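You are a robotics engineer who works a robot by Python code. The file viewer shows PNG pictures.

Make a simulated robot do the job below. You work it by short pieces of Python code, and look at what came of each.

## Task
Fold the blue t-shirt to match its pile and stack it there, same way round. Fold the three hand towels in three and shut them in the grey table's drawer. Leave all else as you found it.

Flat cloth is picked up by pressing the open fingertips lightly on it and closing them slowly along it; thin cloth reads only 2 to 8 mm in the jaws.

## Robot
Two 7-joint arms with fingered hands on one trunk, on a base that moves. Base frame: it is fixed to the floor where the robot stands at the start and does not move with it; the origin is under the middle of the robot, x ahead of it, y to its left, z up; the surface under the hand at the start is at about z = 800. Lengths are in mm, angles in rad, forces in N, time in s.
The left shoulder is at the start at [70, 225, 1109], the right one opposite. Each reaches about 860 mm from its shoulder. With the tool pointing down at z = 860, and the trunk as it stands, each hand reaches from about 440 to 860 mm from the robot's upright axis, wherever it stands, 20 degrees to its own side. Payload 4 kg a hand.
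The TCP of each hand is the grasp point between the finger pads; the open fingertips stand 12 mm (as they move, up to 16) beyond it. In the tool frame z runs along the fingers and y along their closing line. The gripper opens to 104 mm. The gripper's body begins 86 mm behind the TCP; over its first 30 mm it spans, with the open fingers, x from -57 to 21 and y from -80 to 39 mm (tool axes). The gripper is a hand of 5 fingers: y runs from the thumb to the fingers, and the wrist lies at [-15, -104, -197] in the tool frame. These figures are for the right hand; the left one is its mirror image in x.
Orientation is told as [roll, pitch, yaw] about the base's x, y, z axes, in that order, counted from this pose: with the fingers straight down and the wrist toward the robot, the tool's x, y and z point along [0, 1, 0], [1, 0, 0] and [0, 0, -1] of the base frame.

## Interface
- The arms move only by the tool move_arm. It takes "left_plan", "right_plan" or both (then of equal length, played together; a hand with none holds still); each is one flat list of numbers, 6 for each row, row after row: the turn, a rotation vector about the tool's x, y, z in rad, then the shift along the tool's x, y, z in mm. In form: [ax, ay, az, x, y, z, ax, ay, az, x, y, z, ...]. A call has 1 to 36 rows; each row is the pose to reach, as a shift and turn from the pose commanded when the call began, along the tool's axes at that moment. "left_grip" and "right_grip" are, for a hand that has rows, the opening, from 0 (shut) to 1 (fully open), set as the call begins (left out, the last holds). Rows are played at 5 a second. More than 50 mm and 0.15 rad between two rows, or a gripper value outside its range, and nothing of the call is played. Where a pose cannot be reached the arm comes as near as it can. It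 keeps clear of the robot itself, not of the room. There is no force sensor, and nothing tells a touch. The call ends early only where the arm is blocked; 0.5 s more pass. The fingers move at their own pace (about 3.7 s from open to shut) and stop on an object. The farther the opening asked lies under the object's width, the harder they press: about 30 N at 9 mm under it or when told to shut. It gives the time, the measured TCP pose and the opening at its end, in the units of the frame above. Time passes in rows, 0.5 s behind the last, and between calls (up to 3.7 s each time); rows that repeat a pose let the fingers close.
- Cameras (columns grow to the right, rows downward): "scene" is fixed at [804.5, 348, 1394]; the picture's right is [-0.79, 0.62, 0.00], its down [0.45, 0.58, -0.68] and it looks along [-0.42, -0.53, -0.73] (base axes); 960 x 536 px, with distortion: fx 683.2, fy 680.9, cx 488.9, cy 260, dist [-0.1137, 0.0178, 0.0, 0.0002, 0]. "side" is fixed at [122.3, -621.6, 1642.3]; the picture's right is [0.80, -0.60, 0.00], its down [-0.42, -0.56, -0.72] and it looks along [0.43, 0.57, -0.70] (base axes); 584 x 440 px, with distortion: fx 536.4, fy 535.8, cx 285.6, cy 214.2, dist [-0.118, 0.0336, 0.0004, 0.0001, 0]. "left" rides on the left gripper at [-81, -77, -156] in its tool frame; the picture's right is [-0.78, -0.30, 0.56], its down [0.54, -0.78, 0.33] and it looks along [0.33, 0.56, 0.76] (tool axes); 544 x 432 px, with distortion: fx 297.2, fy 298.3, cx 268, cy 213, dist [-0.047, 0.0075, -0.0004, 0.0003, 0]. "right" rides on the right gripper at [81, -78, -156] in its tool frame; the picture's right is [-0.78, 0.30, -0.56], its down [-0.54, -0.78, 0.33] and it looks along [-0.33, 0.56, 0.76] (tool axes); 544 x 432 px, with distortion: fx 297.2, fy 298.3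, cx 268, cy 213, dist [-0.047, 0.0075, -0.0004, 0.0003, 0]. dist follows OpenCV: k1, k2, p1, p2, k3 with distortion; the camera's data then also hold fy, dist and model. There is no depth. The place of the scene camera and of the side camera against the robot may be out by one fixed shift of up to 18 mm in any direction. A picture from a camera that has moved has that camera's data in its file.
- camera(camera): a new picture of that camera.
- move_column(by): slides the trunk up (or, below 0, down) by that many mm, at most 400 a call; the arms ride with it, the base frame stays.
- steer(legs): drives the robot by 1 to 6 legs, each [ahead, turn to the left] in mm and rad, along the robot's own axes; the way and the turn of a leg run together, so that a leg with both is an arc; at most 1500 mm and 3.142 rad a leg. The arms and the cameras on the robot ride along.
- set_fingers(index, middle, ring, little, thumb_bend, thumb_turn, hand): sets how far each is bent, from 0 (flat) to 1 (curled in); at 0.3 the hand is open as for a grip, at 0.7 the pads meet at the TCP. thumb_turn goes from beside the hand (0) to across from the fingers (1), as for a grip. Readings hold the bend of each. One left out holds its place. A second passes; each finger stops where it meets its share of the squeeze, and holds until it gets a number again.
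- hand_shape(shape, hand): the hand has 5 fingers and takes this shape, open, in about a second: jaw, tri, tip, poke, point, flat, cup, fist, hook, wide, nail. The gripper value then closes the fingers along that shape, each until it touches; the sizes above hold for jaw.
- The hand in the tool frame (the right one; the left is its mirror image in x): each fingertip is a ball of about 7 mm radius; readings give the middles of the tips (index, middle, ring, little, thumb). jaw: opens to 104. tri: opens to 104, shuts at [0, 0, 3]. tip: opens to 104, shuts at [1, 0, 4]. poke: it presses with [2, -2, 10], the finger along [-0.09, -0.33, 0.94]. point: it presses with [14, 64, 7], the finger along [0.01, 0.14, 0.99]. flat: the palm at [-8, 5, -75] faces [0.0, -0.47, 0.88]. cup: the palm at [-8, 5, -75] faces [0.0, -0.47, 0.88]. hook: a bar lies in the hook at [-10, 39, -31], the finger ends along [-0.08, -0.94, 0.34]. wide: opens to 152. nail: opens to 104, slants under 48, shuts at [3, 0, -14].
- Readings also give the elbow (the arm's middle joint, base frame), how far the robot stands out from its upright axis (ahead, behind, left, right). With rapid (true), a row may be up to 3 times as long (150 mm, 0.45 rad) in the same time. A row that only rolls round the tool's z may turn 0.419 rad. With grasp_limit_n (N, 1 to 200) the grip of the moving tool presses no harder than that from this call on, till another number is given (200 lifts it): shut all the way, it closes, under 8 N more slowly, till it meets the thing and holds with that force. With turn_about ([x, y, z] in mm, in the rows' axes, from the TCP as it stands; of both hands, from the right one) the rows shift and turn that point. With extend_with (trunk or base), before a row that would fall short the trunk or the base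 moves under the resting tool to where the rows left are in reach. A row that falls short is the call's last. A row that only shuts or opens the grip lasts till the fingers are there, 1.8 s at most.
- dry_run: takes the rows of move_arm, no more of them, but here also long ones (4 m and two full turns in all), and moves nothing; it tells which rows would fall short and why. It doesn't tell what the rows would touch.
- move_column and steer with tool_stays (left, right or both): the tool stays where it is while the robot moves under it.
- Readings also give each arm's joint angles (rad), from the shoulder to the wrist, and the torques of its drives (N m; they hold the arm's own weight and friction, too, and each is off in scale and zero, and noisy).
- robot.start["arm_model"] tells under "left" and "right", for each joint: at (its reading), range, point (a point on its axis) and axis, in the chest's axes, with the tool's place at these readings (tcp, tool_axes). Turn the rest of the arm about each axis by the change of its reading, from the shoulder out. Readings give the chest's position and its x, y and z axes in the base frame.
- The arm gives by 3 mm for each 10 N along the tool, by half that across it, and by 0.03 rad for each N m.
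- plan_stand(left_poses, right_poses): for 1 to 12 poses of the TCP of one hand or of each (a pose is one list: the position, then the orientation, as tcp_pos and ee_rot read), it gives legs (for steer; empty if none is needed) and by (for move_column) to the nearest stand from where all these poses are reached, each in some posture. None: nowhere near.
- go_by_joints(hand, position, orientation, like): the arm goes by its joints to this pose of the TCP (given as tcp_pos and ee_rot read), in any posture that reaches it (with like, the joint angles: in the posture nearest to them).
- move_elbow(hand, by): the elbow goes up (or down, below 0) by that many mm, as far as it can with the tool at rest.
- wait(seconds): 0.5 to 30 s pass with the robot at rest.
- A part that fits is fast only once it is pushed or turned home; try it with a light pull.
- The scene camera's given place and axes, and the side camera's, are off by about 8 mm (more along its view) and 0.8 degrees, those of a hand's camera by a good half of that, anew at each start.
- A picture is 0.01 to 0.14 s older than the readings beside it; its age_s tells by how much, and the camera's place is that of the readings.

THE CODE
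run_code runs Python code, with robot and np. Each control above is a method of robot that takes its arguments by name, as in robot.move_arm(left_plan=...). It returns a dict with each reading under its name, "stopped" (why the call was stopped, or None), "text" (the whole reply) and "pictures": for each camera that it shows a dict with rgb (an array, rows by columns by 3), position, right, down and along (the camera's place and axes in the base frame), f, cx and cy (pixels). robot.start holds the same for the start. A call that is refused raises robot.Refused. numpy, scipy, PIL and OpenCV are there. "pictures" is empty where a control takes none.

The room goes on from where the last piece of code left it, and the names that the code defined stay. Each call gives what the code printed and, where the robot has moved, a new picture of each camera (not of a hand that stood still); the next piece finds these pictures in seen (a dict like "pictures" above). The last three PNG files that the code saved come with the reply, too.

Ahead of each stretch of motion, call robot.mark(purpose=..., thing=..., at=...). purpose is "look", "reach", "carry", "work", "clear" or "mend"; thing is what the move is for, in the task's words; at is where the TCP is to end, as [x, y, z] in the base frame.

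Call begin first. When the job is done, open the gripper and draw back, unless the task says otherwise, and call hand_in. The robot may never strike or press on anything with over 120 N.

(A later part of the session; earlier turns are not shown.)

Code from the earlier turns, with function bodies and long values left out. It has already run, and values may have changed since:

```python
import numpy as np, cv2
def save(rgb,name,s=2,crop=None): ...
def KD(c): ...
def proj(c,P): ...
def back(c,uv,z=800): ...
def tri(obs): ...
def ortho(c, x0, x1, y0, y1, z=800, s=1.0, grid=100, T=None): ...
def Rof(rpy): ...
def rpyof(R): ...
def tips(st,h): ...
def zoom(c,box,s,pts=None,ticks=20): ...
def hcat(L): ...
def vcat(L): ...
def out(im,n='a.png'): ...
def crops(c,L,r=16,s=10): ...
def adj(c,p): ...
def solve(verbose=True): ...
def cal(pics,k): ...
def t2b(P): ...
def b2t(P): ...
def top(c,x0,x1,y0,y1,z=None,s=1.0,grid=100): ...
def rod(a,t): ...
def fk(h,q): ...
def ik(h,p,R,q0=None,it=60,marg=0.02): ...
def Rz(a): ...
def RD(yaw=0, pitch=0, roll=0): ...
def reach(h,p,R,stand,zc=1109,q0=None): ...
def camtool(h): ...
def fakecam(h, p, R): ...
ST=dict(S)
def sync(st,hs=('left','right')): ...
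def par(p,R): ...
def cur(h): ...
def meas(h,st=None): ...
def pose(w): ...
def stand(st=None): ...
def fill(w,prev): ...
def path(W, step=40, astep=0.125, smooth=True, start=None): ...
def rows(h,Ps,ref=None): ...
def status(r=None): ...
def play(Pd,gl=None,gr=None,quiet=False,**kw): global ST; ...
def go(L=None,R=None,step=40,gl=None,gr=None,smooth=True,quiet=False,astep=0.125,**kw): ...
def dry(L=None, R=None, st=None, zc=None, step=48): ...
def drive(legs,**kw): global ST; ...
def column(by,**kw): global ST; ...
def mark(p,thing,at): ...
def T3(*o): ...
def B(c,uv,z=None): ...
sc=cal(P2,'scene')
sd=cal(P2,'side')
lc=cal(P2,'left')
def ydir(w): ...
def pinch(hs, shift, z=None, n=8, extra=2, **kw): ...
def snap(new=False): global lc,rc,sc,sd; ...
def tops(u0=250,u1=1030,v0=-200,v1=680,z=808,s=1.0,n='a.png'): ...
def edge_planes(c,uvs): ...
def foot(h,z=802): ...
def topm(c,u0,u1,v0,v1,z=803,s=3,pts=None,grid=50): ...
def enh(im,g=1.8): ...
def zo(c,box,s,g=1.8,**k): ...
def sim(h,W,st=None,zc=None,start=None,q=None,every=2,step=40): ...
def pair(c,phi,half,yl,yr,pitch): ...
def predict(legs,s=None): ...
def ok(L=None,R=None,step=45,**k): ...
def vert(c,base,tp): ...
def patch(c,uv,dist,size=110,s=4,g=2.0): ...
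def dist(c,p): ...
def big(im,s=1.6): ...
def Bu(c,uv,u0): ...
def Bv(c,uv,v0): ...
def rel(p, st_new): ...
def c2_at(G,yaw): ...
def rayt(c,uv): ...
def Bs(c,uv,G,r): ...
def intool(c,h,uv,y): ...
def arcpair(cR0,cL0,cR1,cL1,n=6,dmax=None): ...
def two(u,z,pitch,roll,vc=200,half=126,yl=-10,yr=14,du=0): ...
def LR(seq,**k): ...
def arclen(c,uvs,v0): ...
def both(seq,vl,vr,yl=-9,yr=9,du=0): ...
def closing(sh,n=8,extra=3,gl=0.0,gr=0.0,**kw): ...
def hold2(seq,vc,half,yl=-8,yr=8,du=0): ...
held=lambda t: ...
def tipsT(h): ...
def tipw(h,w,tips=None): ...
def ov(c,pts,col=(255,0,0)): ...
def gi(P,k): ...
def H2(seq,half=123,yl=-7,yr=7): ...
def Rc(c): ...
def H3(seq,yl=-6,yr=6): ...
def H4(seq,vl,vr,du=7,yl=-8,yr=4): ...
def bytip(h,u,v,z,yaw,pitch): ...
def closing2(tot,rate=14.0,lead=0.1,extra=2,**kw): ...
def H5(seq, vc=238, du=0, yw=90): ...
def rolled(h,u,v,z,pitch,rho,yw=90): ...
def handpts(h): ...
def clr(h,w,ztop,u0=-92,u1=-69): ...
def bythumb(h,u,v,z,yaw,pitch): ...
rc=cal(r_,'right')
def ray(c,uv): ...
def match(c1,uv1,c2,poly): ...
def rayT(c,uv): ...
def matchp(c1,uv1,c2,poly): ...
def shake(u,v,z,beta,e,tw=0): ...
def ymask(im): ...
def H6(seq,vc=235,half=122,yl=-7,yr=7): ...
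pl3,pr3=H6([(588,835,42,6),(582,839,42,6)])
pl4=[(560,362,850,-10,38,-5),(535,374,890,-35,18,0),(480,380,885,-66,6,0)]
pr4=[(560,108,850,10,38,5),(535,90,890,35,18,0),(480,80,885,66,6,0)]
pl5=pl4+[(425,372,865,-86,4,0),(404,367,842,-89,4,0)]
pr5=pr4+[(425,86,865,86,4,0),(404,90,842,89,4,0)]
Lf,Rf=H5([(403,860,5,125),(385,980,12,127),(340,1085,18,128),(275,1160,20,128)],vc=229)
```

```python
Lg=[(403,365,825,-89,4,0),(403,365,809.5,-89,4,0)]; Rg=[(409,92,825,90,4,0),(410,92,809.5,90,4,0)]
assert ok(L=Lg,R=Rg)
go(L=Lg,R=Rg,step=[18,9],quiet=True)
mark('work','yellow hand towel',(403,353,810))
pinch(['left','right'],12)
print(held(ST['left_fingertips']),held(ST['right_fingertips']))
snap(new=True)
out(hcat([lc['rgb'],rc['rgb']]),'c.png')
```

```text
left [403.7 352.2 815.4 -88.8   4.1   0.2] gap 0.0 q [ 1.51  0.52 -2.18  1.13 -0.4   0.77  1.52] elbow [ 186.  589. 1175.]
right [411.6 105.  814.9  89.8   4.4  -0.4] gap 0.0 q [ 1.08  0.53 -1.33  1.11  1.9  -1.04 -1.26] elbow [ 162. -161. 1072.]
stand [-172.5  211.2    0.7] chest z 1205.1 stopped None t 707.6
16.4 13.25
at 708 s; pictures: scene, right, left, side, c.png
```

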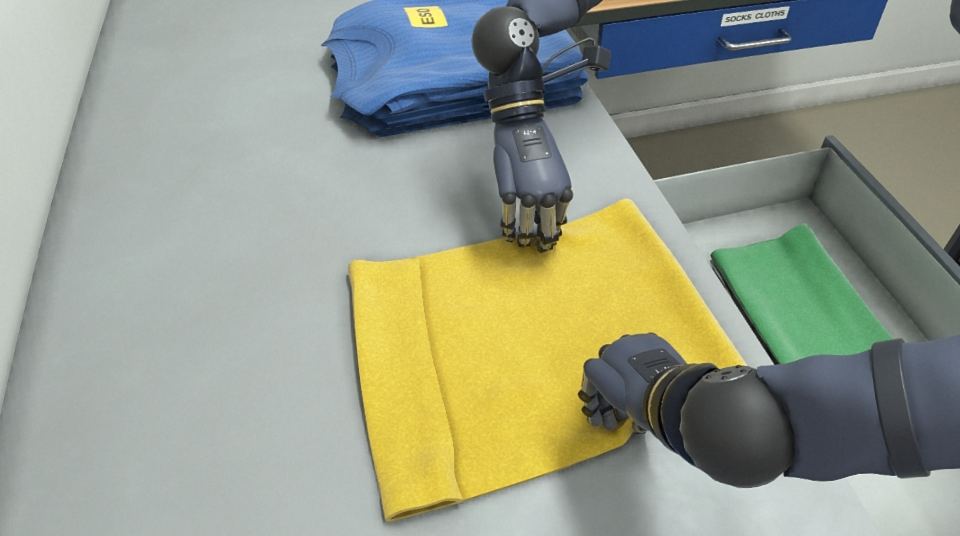

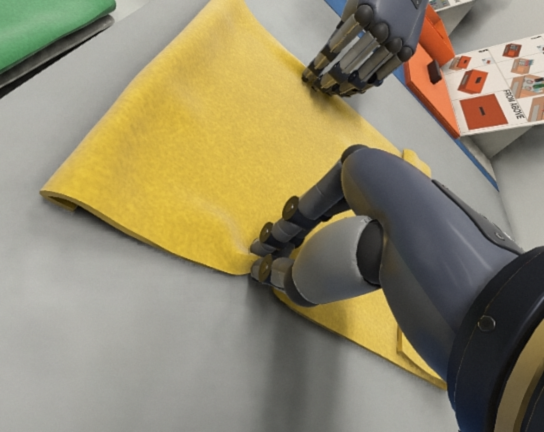

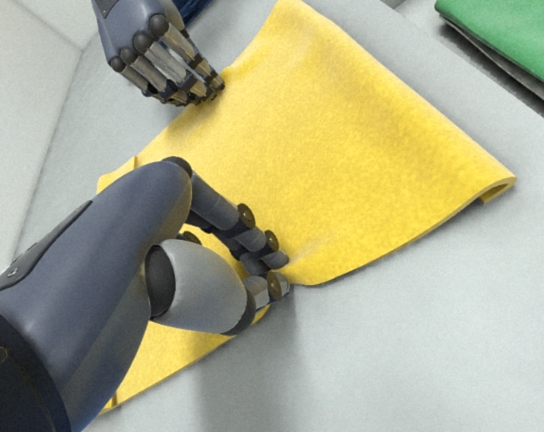

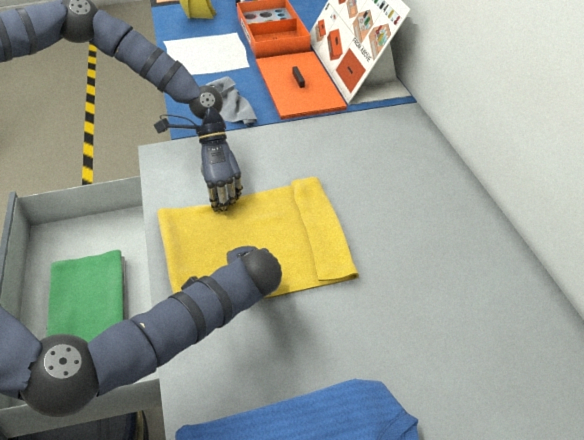

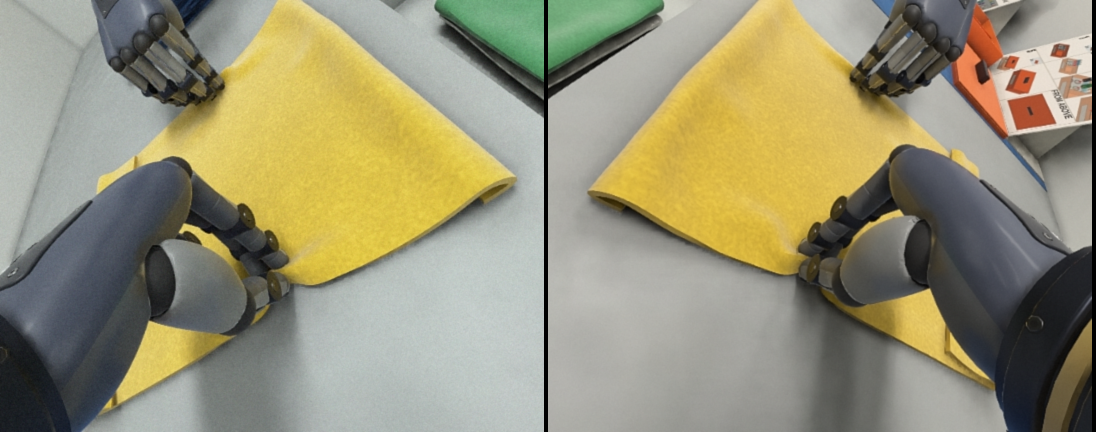

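```python
L1,R1=H5([(406,860,5,125)],vc=229,du=-3); L2,R2=H5([(385,980,12,127),(340,1085,18,128),(275,1160,20,128)],vc=232)
Lf=L1+L2; Rf=R1+R2
assert ok(L=Lf,R=Rf)
mark('carry','yellow hand towel',(275,360,1160))
go(L=Lf,R=Rf,step=[20,32,32,28])
print(held(ST['left_fingertips']),held(ST['right_fingertips']))
snap(new=True)
```

```text
left [ 275.   360.  1159.8  -90.1   19.9   -0.2] gap 0.0 q [ 2.26  1.02 -2.13  1.84 -0.35  0.98  1.97] elbow [  41.  712. 1314.]
right [ 275.2  105.1 1159.5   89.7   19.8    0.1] gap 0.0 q [ 1.44  0.97 -1.07  1.89  2.21 -1.16 -0.65] elbow [ 100. -274. 1189.]
stand [-172.6  211.2    0.7] chest z 1204.4 stopped None t 711.6
15.700000000000001 13.549999999999999
at 714 s; pictures: scene, right, left, side
```

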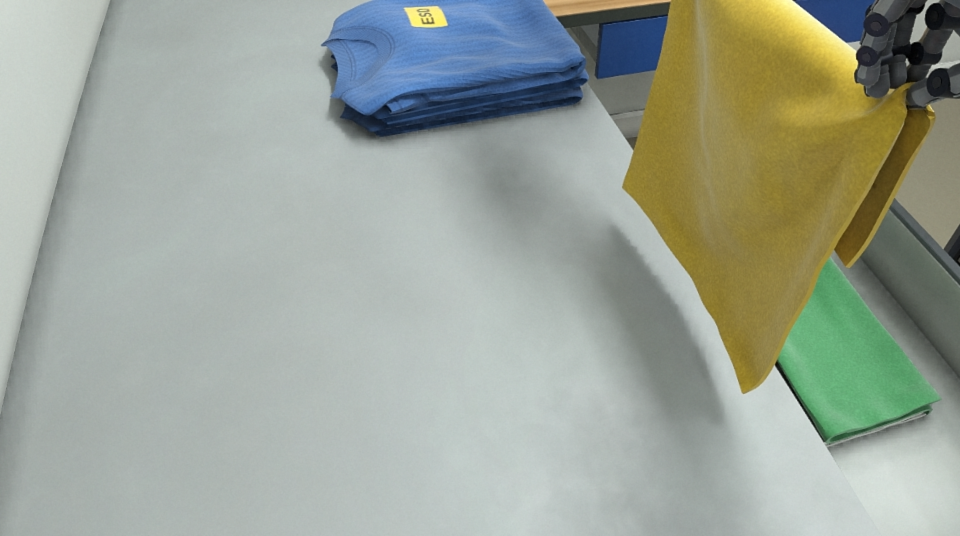

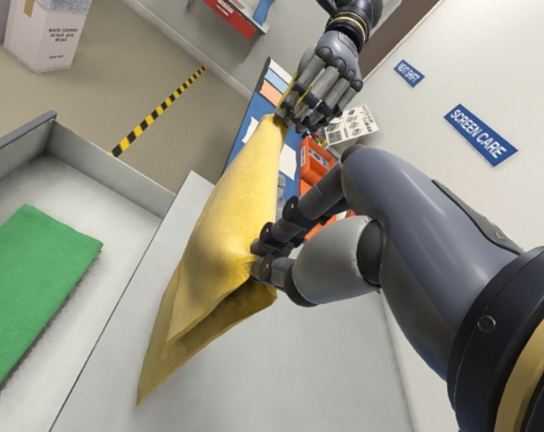

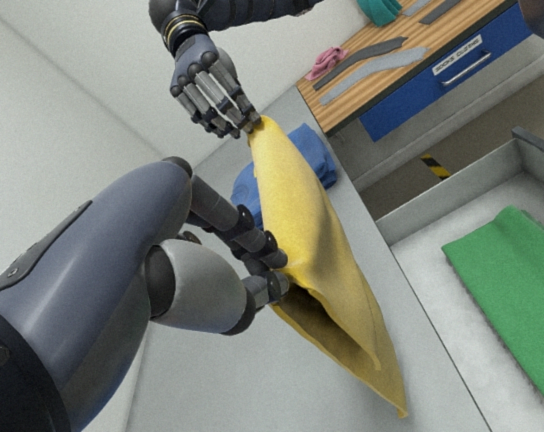

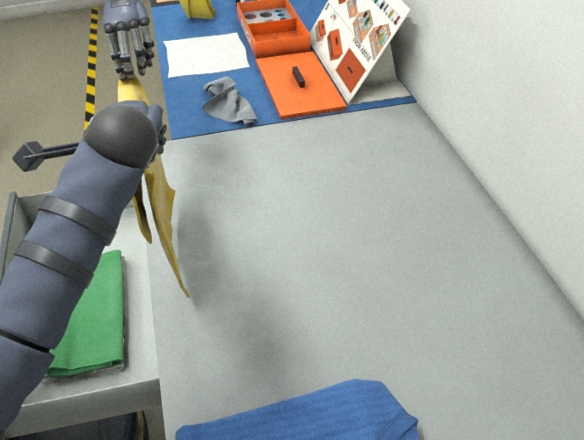

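```python
snap(new=True)
out(hcat([zo(sc,(600,0,960,420),1.6,g=1.0),zo(sd,(100,50,240,320),2.5,g=1.0)]),'a.png')
out(hcat([zo(lc,(240,230,440,430),3.2,g=1.0),zo(rc,(110,230,310,430),3.2,g=1.0)]),'b.png')
```

```text
at 714 s; pictures: a.png, b.png
```

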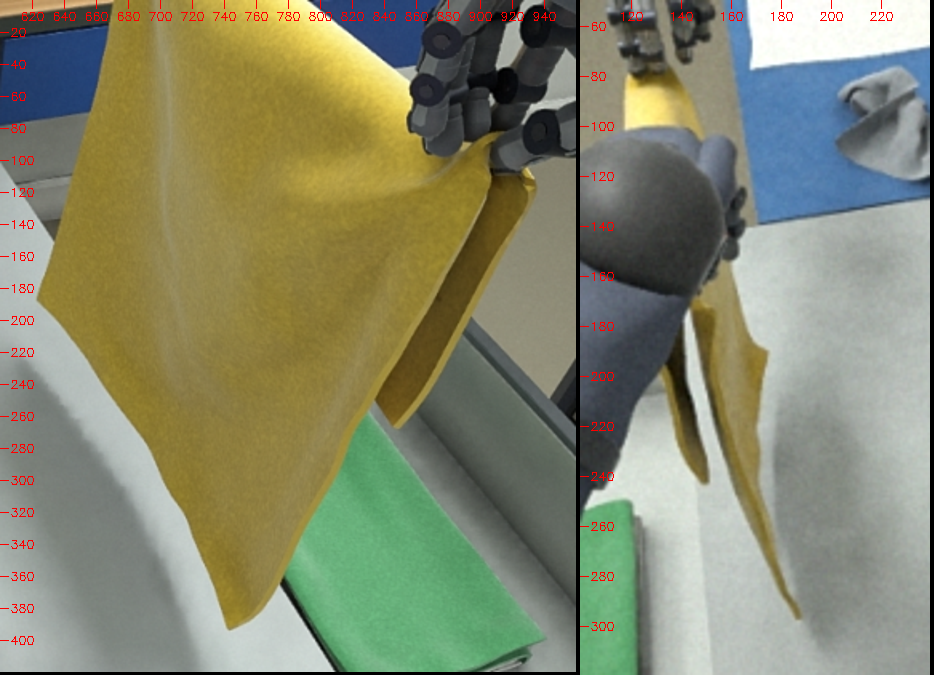

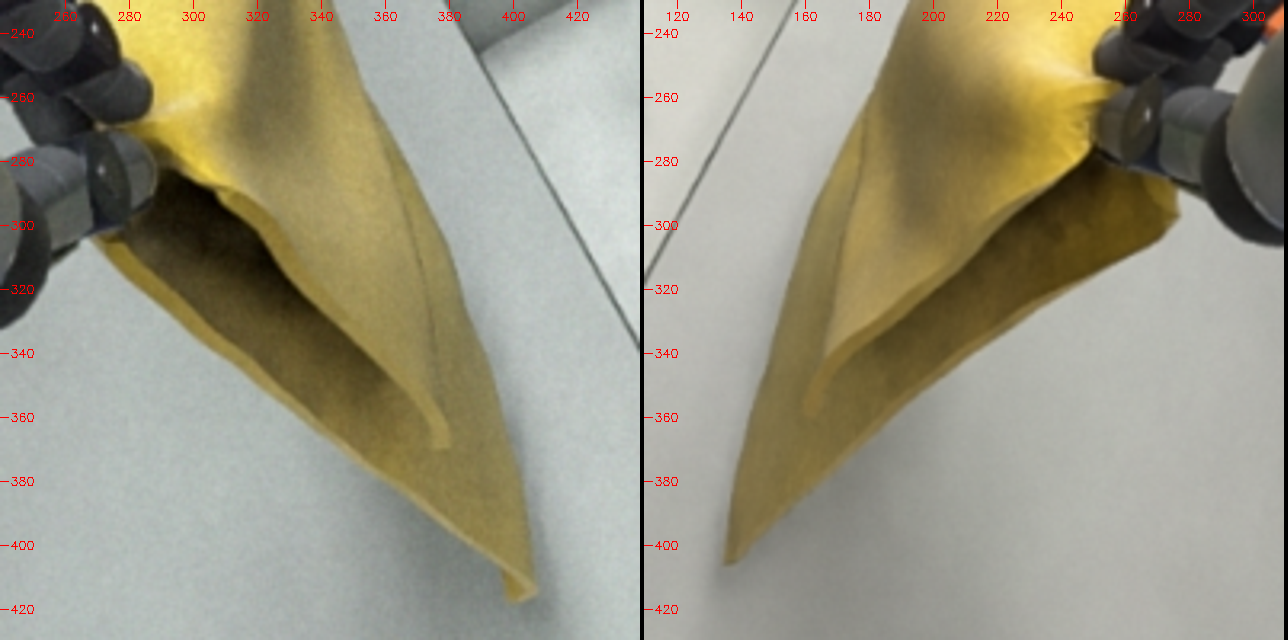

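```python
print('long L'); T3((sc,(743,393)),(lc,(401,417)),(sd,(174.5,189.5)))
print('long R'); T3((sc,(623,187)),(rc,(136,405)),(sd,(187.5,297)))
print('flap L'); T3((sc,(849,267)),(lc,(378,369)))
print('flap R'); T3((sd,(150,243)),(rc,(161,358)))
out(hcat([zo(lc,(420,180,544,420),3,g=1.0),zo(rc,(0,180,124,420),3,g=1.0)]),'b.png')
out(top(sc,-150,260,-40,460,z=697,s=2,grid=50),'a.png')
out(top(sd,-150,260,-40,460,z=697,s=2,grid=50),'c.png')
```

```text
long L
[316.2 379.  855.7] [1.3 1.4 0.1]
long R
[310.5  87.  851.8] [0.5 2.  2.1]
flap L
[ 274.4  380.3 1013.5] [1.2 1.2]
flap R
[ 272.9   83.2 1011.1] [1.3 1.3]
at 714 s; pictures: b.png, a.png, c.png
```

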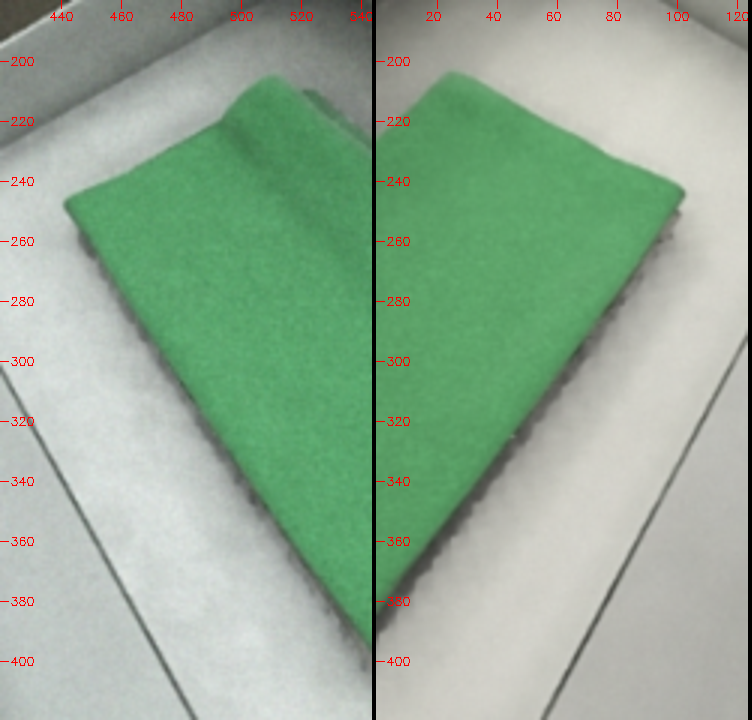

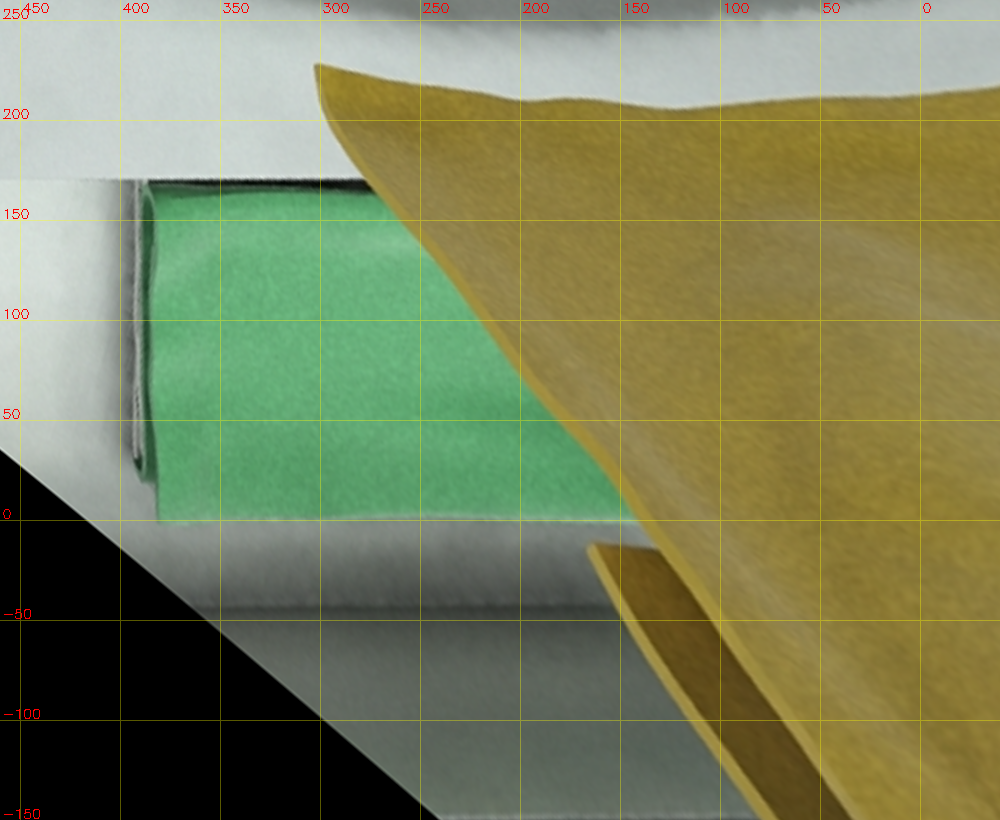

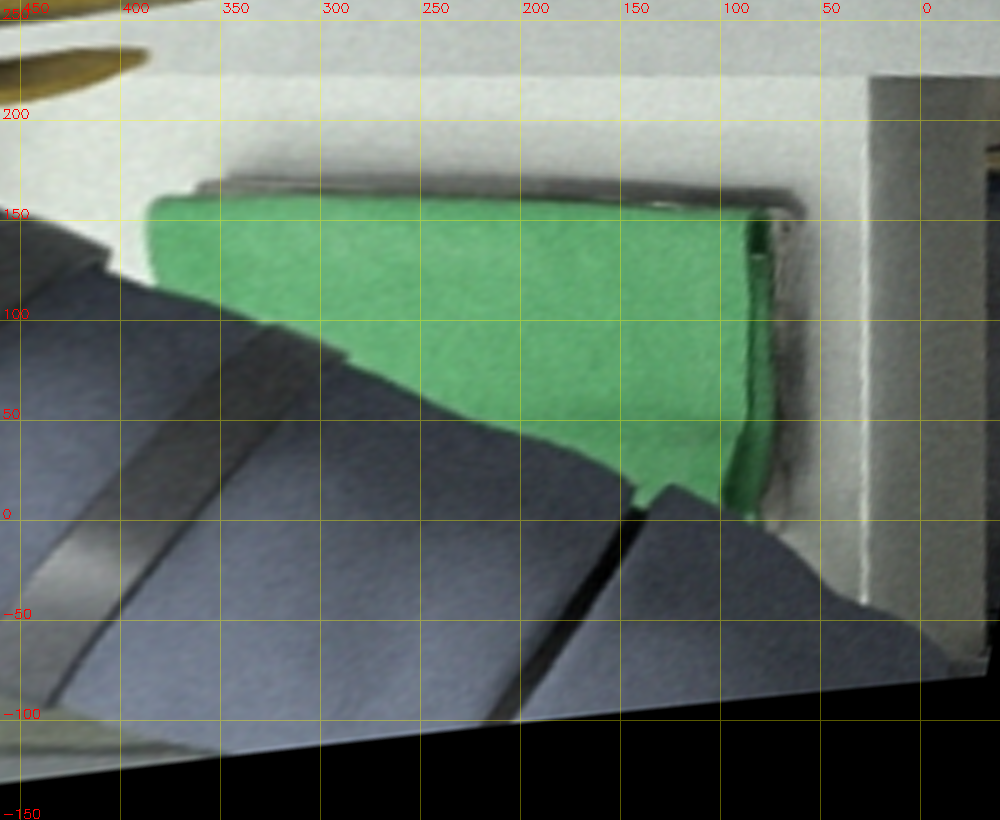

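```python
seqA=[(-20,1110,20,128),(-56,1040,20,128),(-58,996,20,128)]
seqB=[(-25,993,20,128),(10,990,19,128),(45,964,18,128)]
seqC=[(100,910,16,128),(150,860,13,128)]
seqD=[(155,845,12,128,6),(135,828,10,128,16),(95,800,8,128,28),(56,770,6,128,38),(31,750,4,128,46)]
La,Ra=H5(seqA+seqB+seqC+seqD,vc=235)
print(ok(L=La,R=Ra,st=(-416,208,0.7),v=1))
for l,r in zip(La[-5:],Ra[-5:]): print([round(x) for x in (clr('left',l,767),clr('left',l,759,-109,-85),clr('right',r,767),clr('right',r,759,-109,-85))])
print(predict([(-243,0)]))
```

```text
dry: 22 rows; every row is in reach
True
[209, 227, 209, 227]
[166, 180, 164, 178]
[98, 108, 96, 106]
[44, 51, 44, 49]
[30, 24, 30, 24]
[-415.6  208.     0.7]
at 714 s; pictures: scene, side
```

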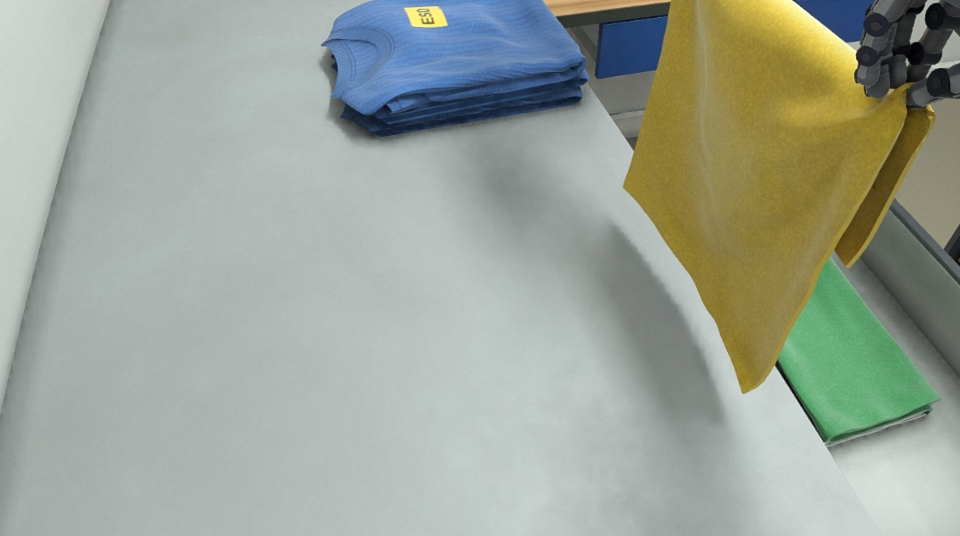

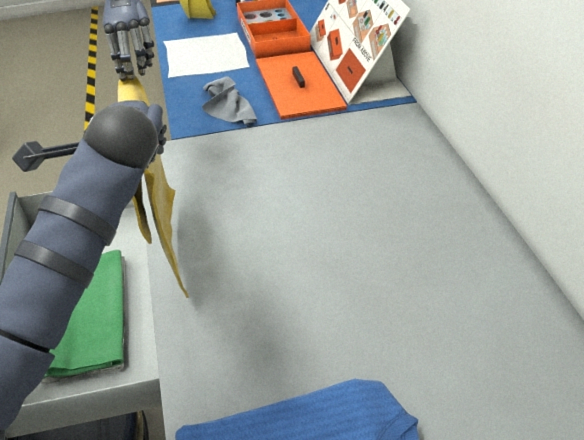

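```python
mark('carry','yellow hand towel',(-58,363,1025))
drive([(-243,0)])
La,Ra=H5([(-20,1110,20,128),(-54,1058,20,128),(-58,1025,20,128)],vc=235)
assert ok(L=La,R=Ra)
go(L=La,R=Ra,step=[26,20,12])
print(held(ST['left_fingertips']),held(ST['right_fingertips']))
```

```text
left [  31.1  357.9 1160.5  -90.1   20.    -0.1] gap 0.0 q [ 2.26  1.02 -2.13  1.84 -0.35  0.98  1.97] elbow [-201.  709. 1314.]
right [  31.1  102.8 1160.1   89.8   19.8    0.1] gap 0.0 q [ 1.44  0.97 -1.07  1.89  2.21 -1.16 -0.65] elbow [-143. -277. 1189.]
stand [-415.8  209.2    0.6] chest z 1204.4 stopped None t 715.8
left [ -57.7  363.  1024.3  -90.1   20.    -0.2] gap 0.0 q [ 2.01  1.3  -2.18  2.22 -0.65  0.73  1.93] elbow [-251.  749. 1239.]
right [ -57.4  107.2 1024.3   89.8   19.8    0.1] gap 0.0 q [ 1.11  1.2  -1.16  2.27  2.04 -0.83 -0.74] elbow [-216. -315. 1150.]
stand [-415.7  209.2    0.6] chest z 1204.0 stopped None t 718.8
15.700000000000001 13.549999999999999
at 719 s; pictures: scene, right, left, side
```

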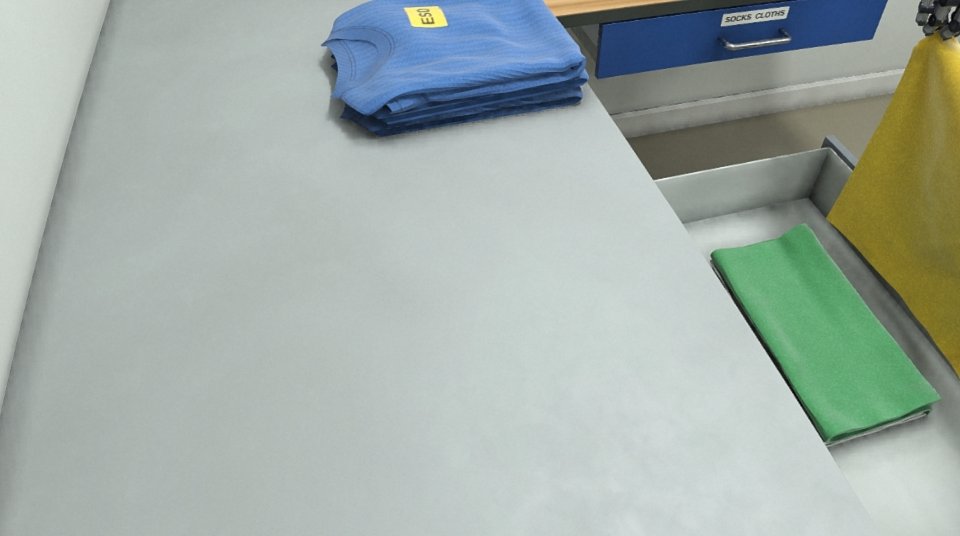

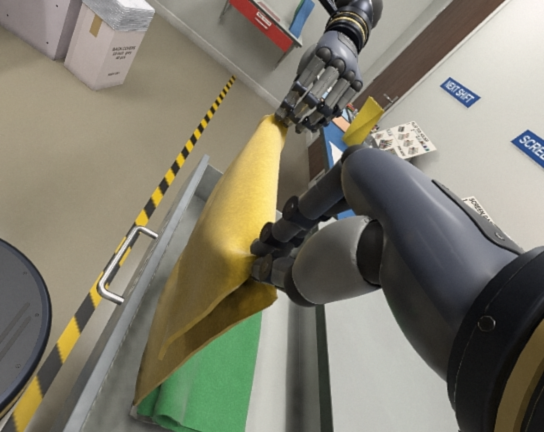

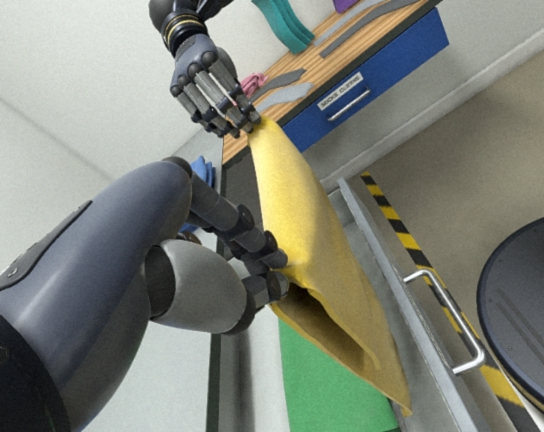

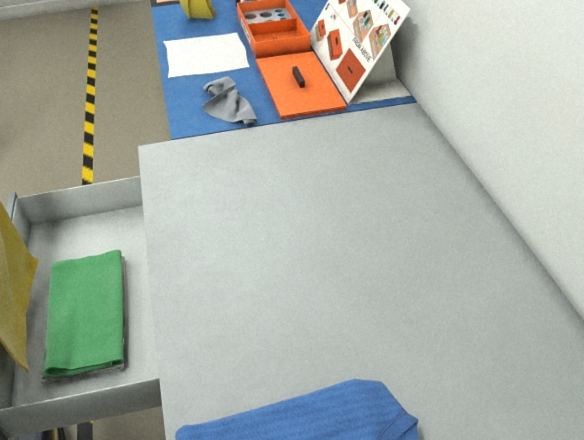

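```python
snap(new=True)
lcH,rcH=lc,rc
out(hcat([zo(lc,(380,250,500,390),5,g=1.0),zo(rc,(80,210,200,350),5,g=1.0)]),'b.png')
out(hcat([zo(sd,(0,230,130,400),4,g=1.0),zo(sc,(780,130,960,420),2.4,g=1.0)]),'a.png')
```

```text
at 721 s; pictures: b.png, a.png
```

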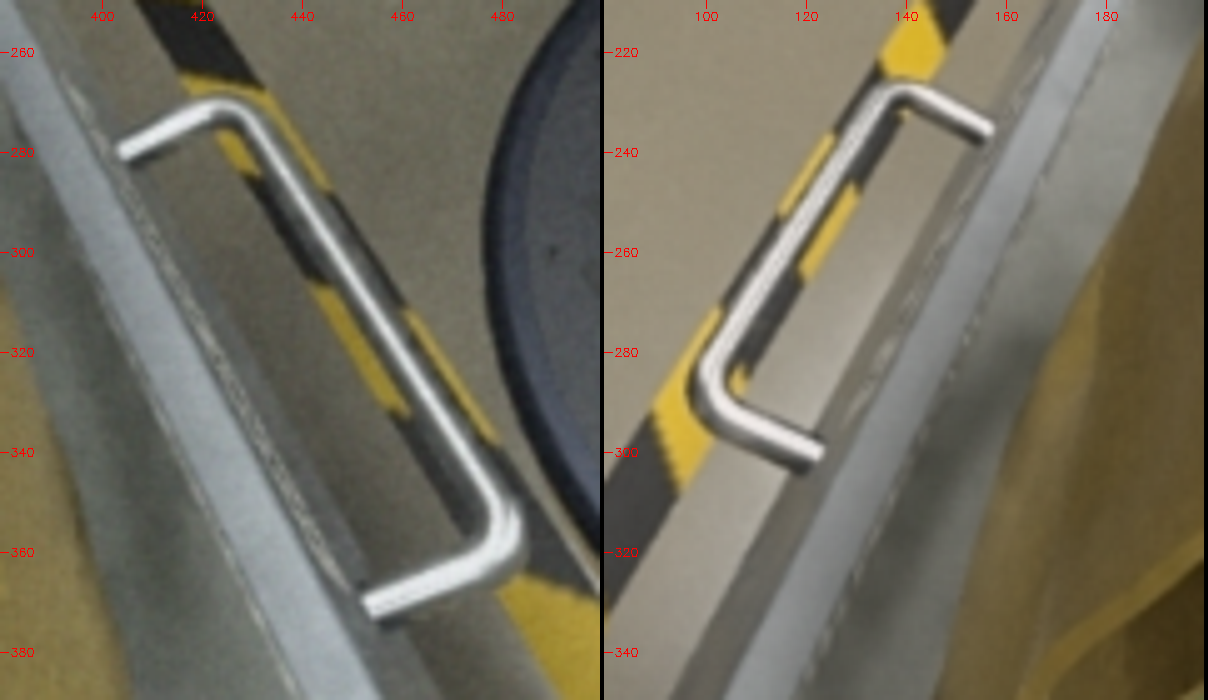

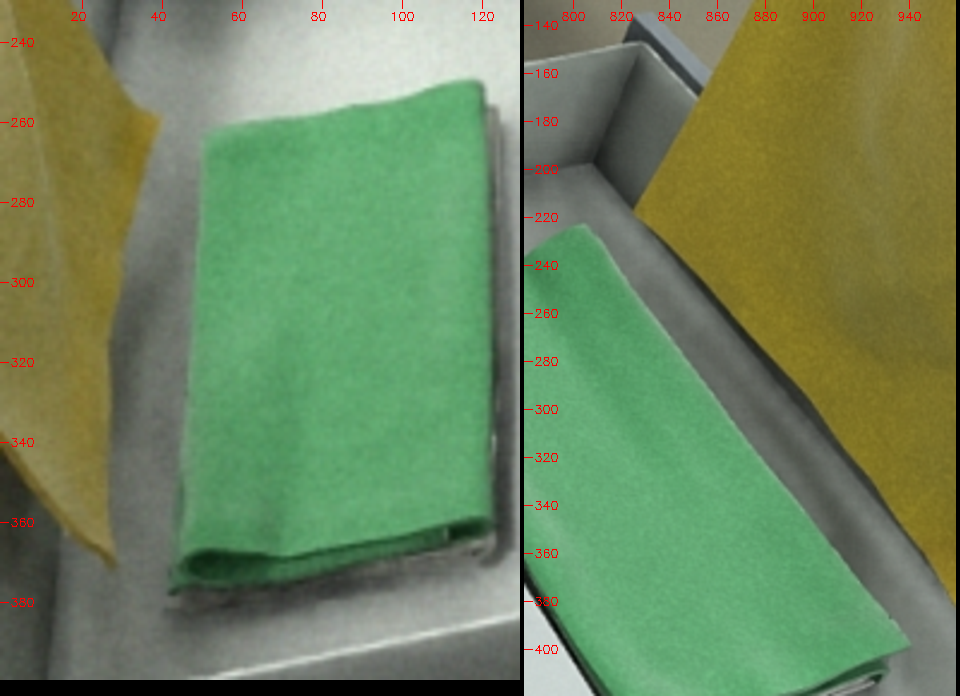

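```python
print('handle posts / bends')
T3((lc,(404,280)),(rc,(122.5,301)))
T3((lc,(453.5,371)),(rc,(157,236.5)))
T3((lc,(424,271)),(rc,(101.5,288)))
T3((lc,(480.5,358)),(rc,(138.5,228)))
print('hem R',); T3((sc,(826,218)),(sd,(28,371)))
print('green nearL'); T3((sc,(939,400)),(sd,(51,263)))
print('green nearR'); T3((sc,(805,223.5)),(sd,(47,366)))
print('green farL'); T3((sc,(823,438)),(sd,(119,250)))
print(Bv(sd,np.array((39.5,259.)),382))
```

```text
handle posts / bends
[-92.4 211.9 706.1] [1.9 1.9]
[-91.8 352.1 704.7] [2.2 2.2]
[-126.1  215.2  708.2] [0.9 0.9]
[-126.8  349.4  703.7] [1.9 1.9]
hem R
[-24.7  87.8 716.1] [1.3 1.3]
green nearL
[ -0.  381.9 696.4] [1.7 1.7]
green nearR
[ 12.7  90.  716.9] [1.3 1.3]
green farL
[162.2 381.9 695.3] [4. 4.]
[-21.35 382.   717.9 ]
at 721 s; pictures: none, as the robot has not moved
```

```python
La,Ra=H5([(-57,1006,20,128),(-48,996,20,128),(-22,993,20,128),(10,989,19,128),(48,962,18,128)],vc=235)
assert ok(L=La,R=Ra)
mark('work','yellow hand towel',(48,363,962))
go(L=La,R=Ra,step=[12,10,12,13,15])
print(held(ST['left_fingertips']),held(ST['right_fingertips']))
snap(new=True)
out(hcat([zo(sd,(0,230,130,400),4,g=1.0),zo(sc,(760,170,960,460),2.4,g=1.0)]),'a.png')
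```

```text
left [ 48.9 362.6 960.6 -90.1  18.2  -0.1] gap 0.0 q [ 1.72  1.01 -2.04  1.79 -0.52  0.76  1.69] elbow [-163.  708. 1223.]
right [ 49.7 107.4 961.   90.2  17.9   0. ] gap 0.0 q [ 1.1   0.96 -1.23  1.84  2.05 -0.93 -0.98] elbow [-156. -272. 1116.]
stand [-415.7  209.2    0.6] chest z 1203.8 stopped None t 724.1
15.700000000000001 13.549999999999999
at 725 s; pictures: scene, right, left, side, a.png
```

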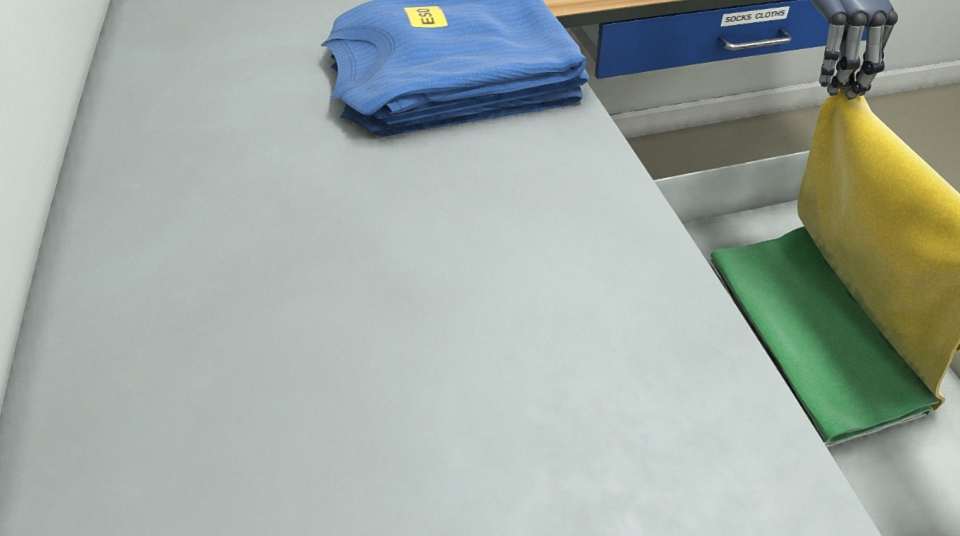

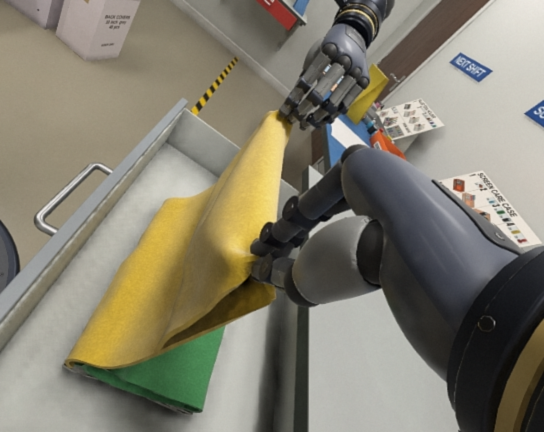

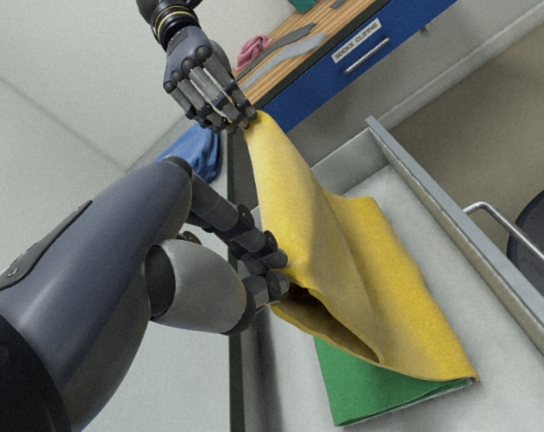

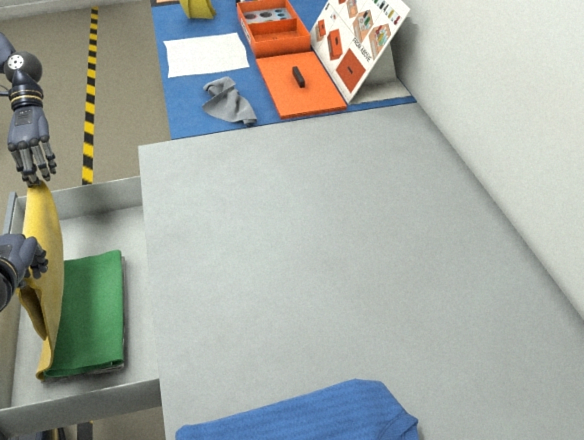

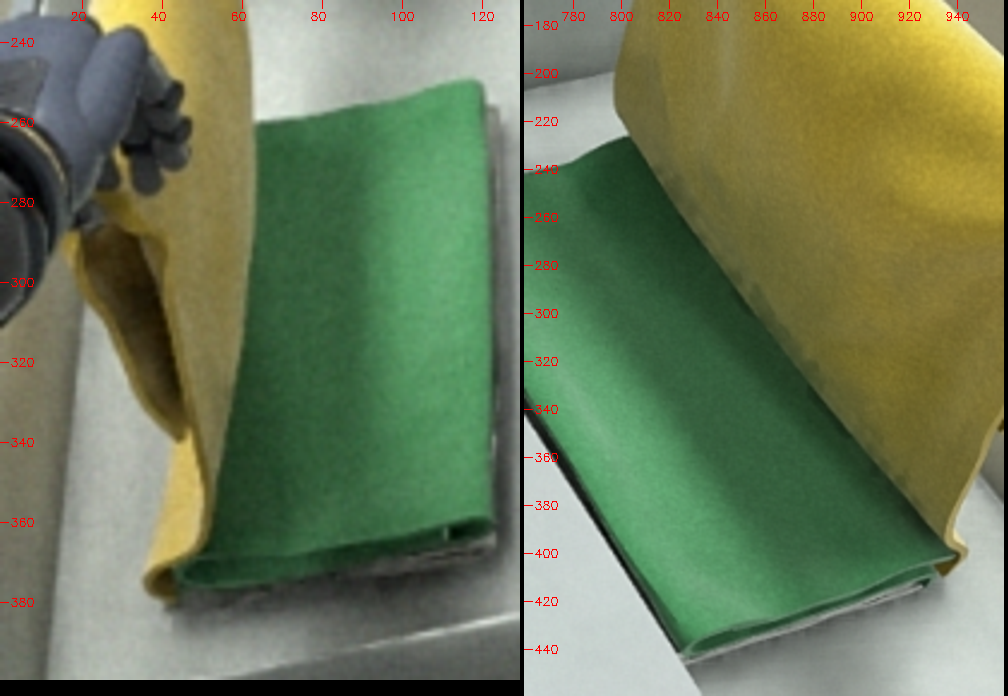

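```python
snap(new=True)
out(hcat([zo(lc,(420,340,500,410),8,g=1.0,ticks=10),zo(rc,(45,325,125,395),8,g=1.0,ticks=10)]),'b.png')
out(hcat([zo(sd,(25,345,75,395),11,g=1.0,ticks=10),zo(sc,(905,370,960,425),10,g=1.0,ticks=10)]),'a.png')
```

```text
at 725 s; pictures: b.png, a.png
```

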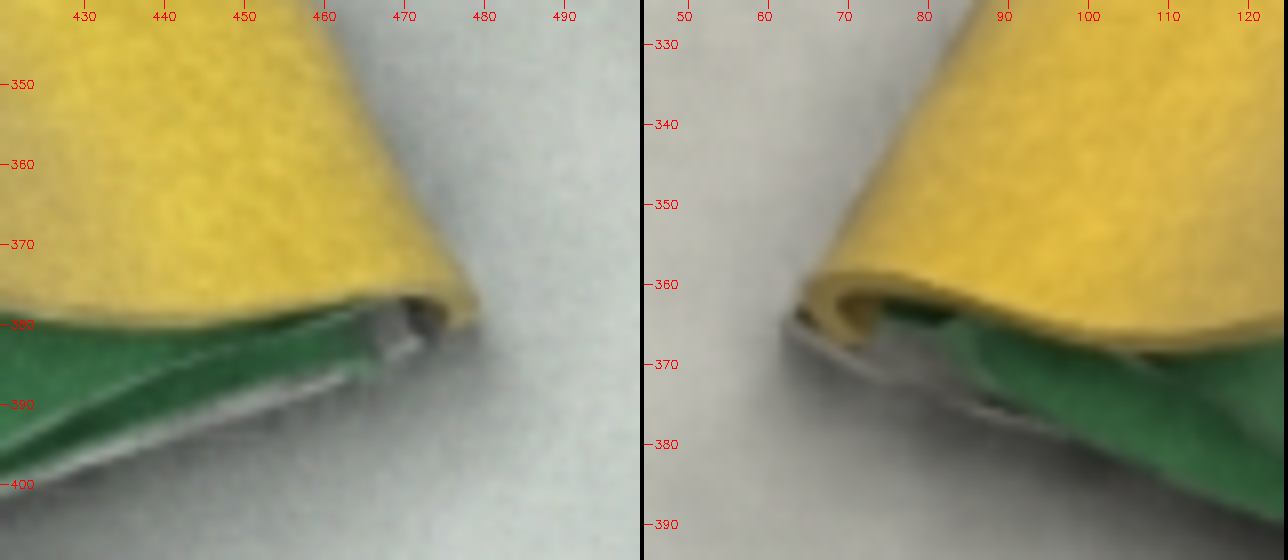

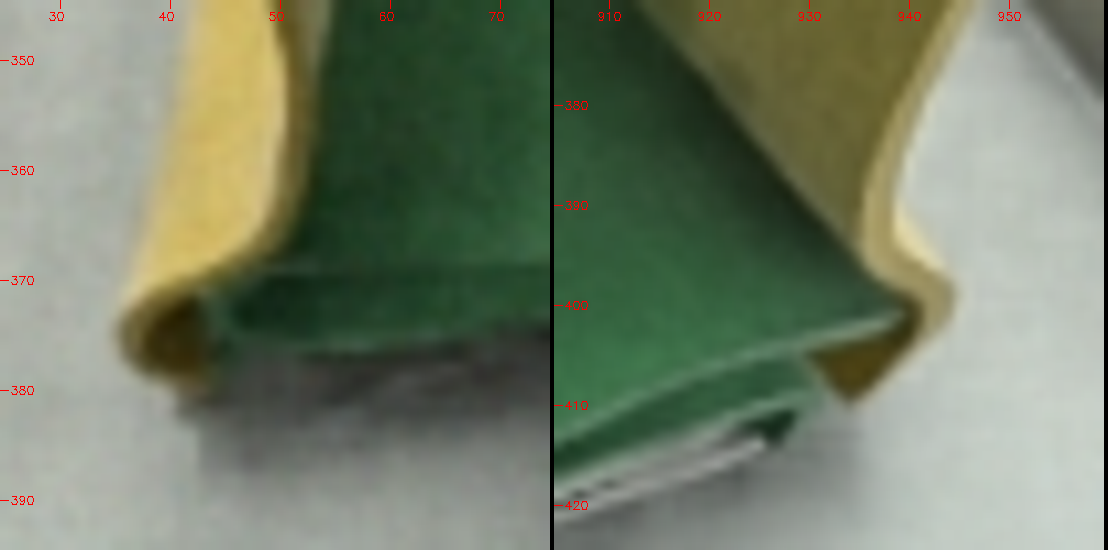

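```python
print('L tip'); T3((sc,(934,409.5)),(lc,(475,382)))
print('L apex'); T3((sc,(943,399)),(lc,(477,378)))
print('L green edge'); T3((sc,(939,401)),(lc,(466,377.5)))
print('R tip'); T3((sd,(42,379)),(rc,(72,367)))
print('R apex'); T3((sd,(36.5,375)),(rc,(66.5,362)))
print([Bv(sd,np.array(p,float),85).round(0).tolist() for p in [(42,379),(36.5,375),(40,371),(46,368),(50,364),(51,355),(50,345)]])
print([Bv(sc,np.array(p,float),384).round(0).tolist() for p in [(934,409.5),(943,400),(940,396.5),(937,393),(938,385),(944,372)]])
```

```text
L tip
[ -3.9 385.1 672.3] [2.6 2.6]
L apex
[ -8.7 384.6 690.4] [4.4 4.4]
L green edge
[  0.2 383.8 692.9] [2.1 2.1]
R tip
[ -5.3  83.5 690.7] [3.2 3.2]
R apex
[-12.3  83.7 705.3] [1. 1.]
[[-10.0, 85.0, 684.0], [-14.0, 85.0, 702.0], [-3.0, 85.0, 713.0], [11.0, 85.0, 719.0], [22.0, 85.0, 730.0], [34.0, 85.0, 759.0], [42.0, 85.0, 791.0]]
[[0.0, 384.0, 677.0], [-1.0, 384.0, 698.0], [12.0, 384.0, 713.0], [25.0, 384.0, 727.0], [37.0, 384.0, 749.0], [47.0, 384.0, 780.0]]
at 725 s; pictures: none, as the robot has not moved
```

```python
La,Ra=H5([(90,950,17,128),(130,928,16,128),(162,905,15,128)],vc=235,du=-3)
assert ok(L=La,R=Ra)
mark('work','yellow hand towel',(159,363,905))
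go(L=La,R=Ra,step=[15,14,10])
print(held(ST['left_fingertips']),held(ST['right_fingertips']))
snap(new=True)
out(hcat([zo(sd,(0,230,160,400),4,g=1.0),zo(sc,(760,170,960,460),2.4,g=1.0)]),'a.png')
```

```text
left [160.3 363.4 903.4 -90.   15.1  -0.1] gap 0.0 q [ 1.52  0.7  -1.95  1.22 -0.44  0.95  1.53] elbow [ -86.  635. 1184.]
right [166.4 108.  904.1  89.9  15.1   0. ] gap 0.0 q [ 1.13  0.64 -1.23  1.25  2.06 -1.1  -1.24] elbow [ -91. -194. 1091.]
stand [-415.7  209.2    0.6] chest z 1203.7 stopped None t 727.8
15.700000000000001 13.549999999999999
at 728 s; pictures: scene, right, left, side, a.png
```

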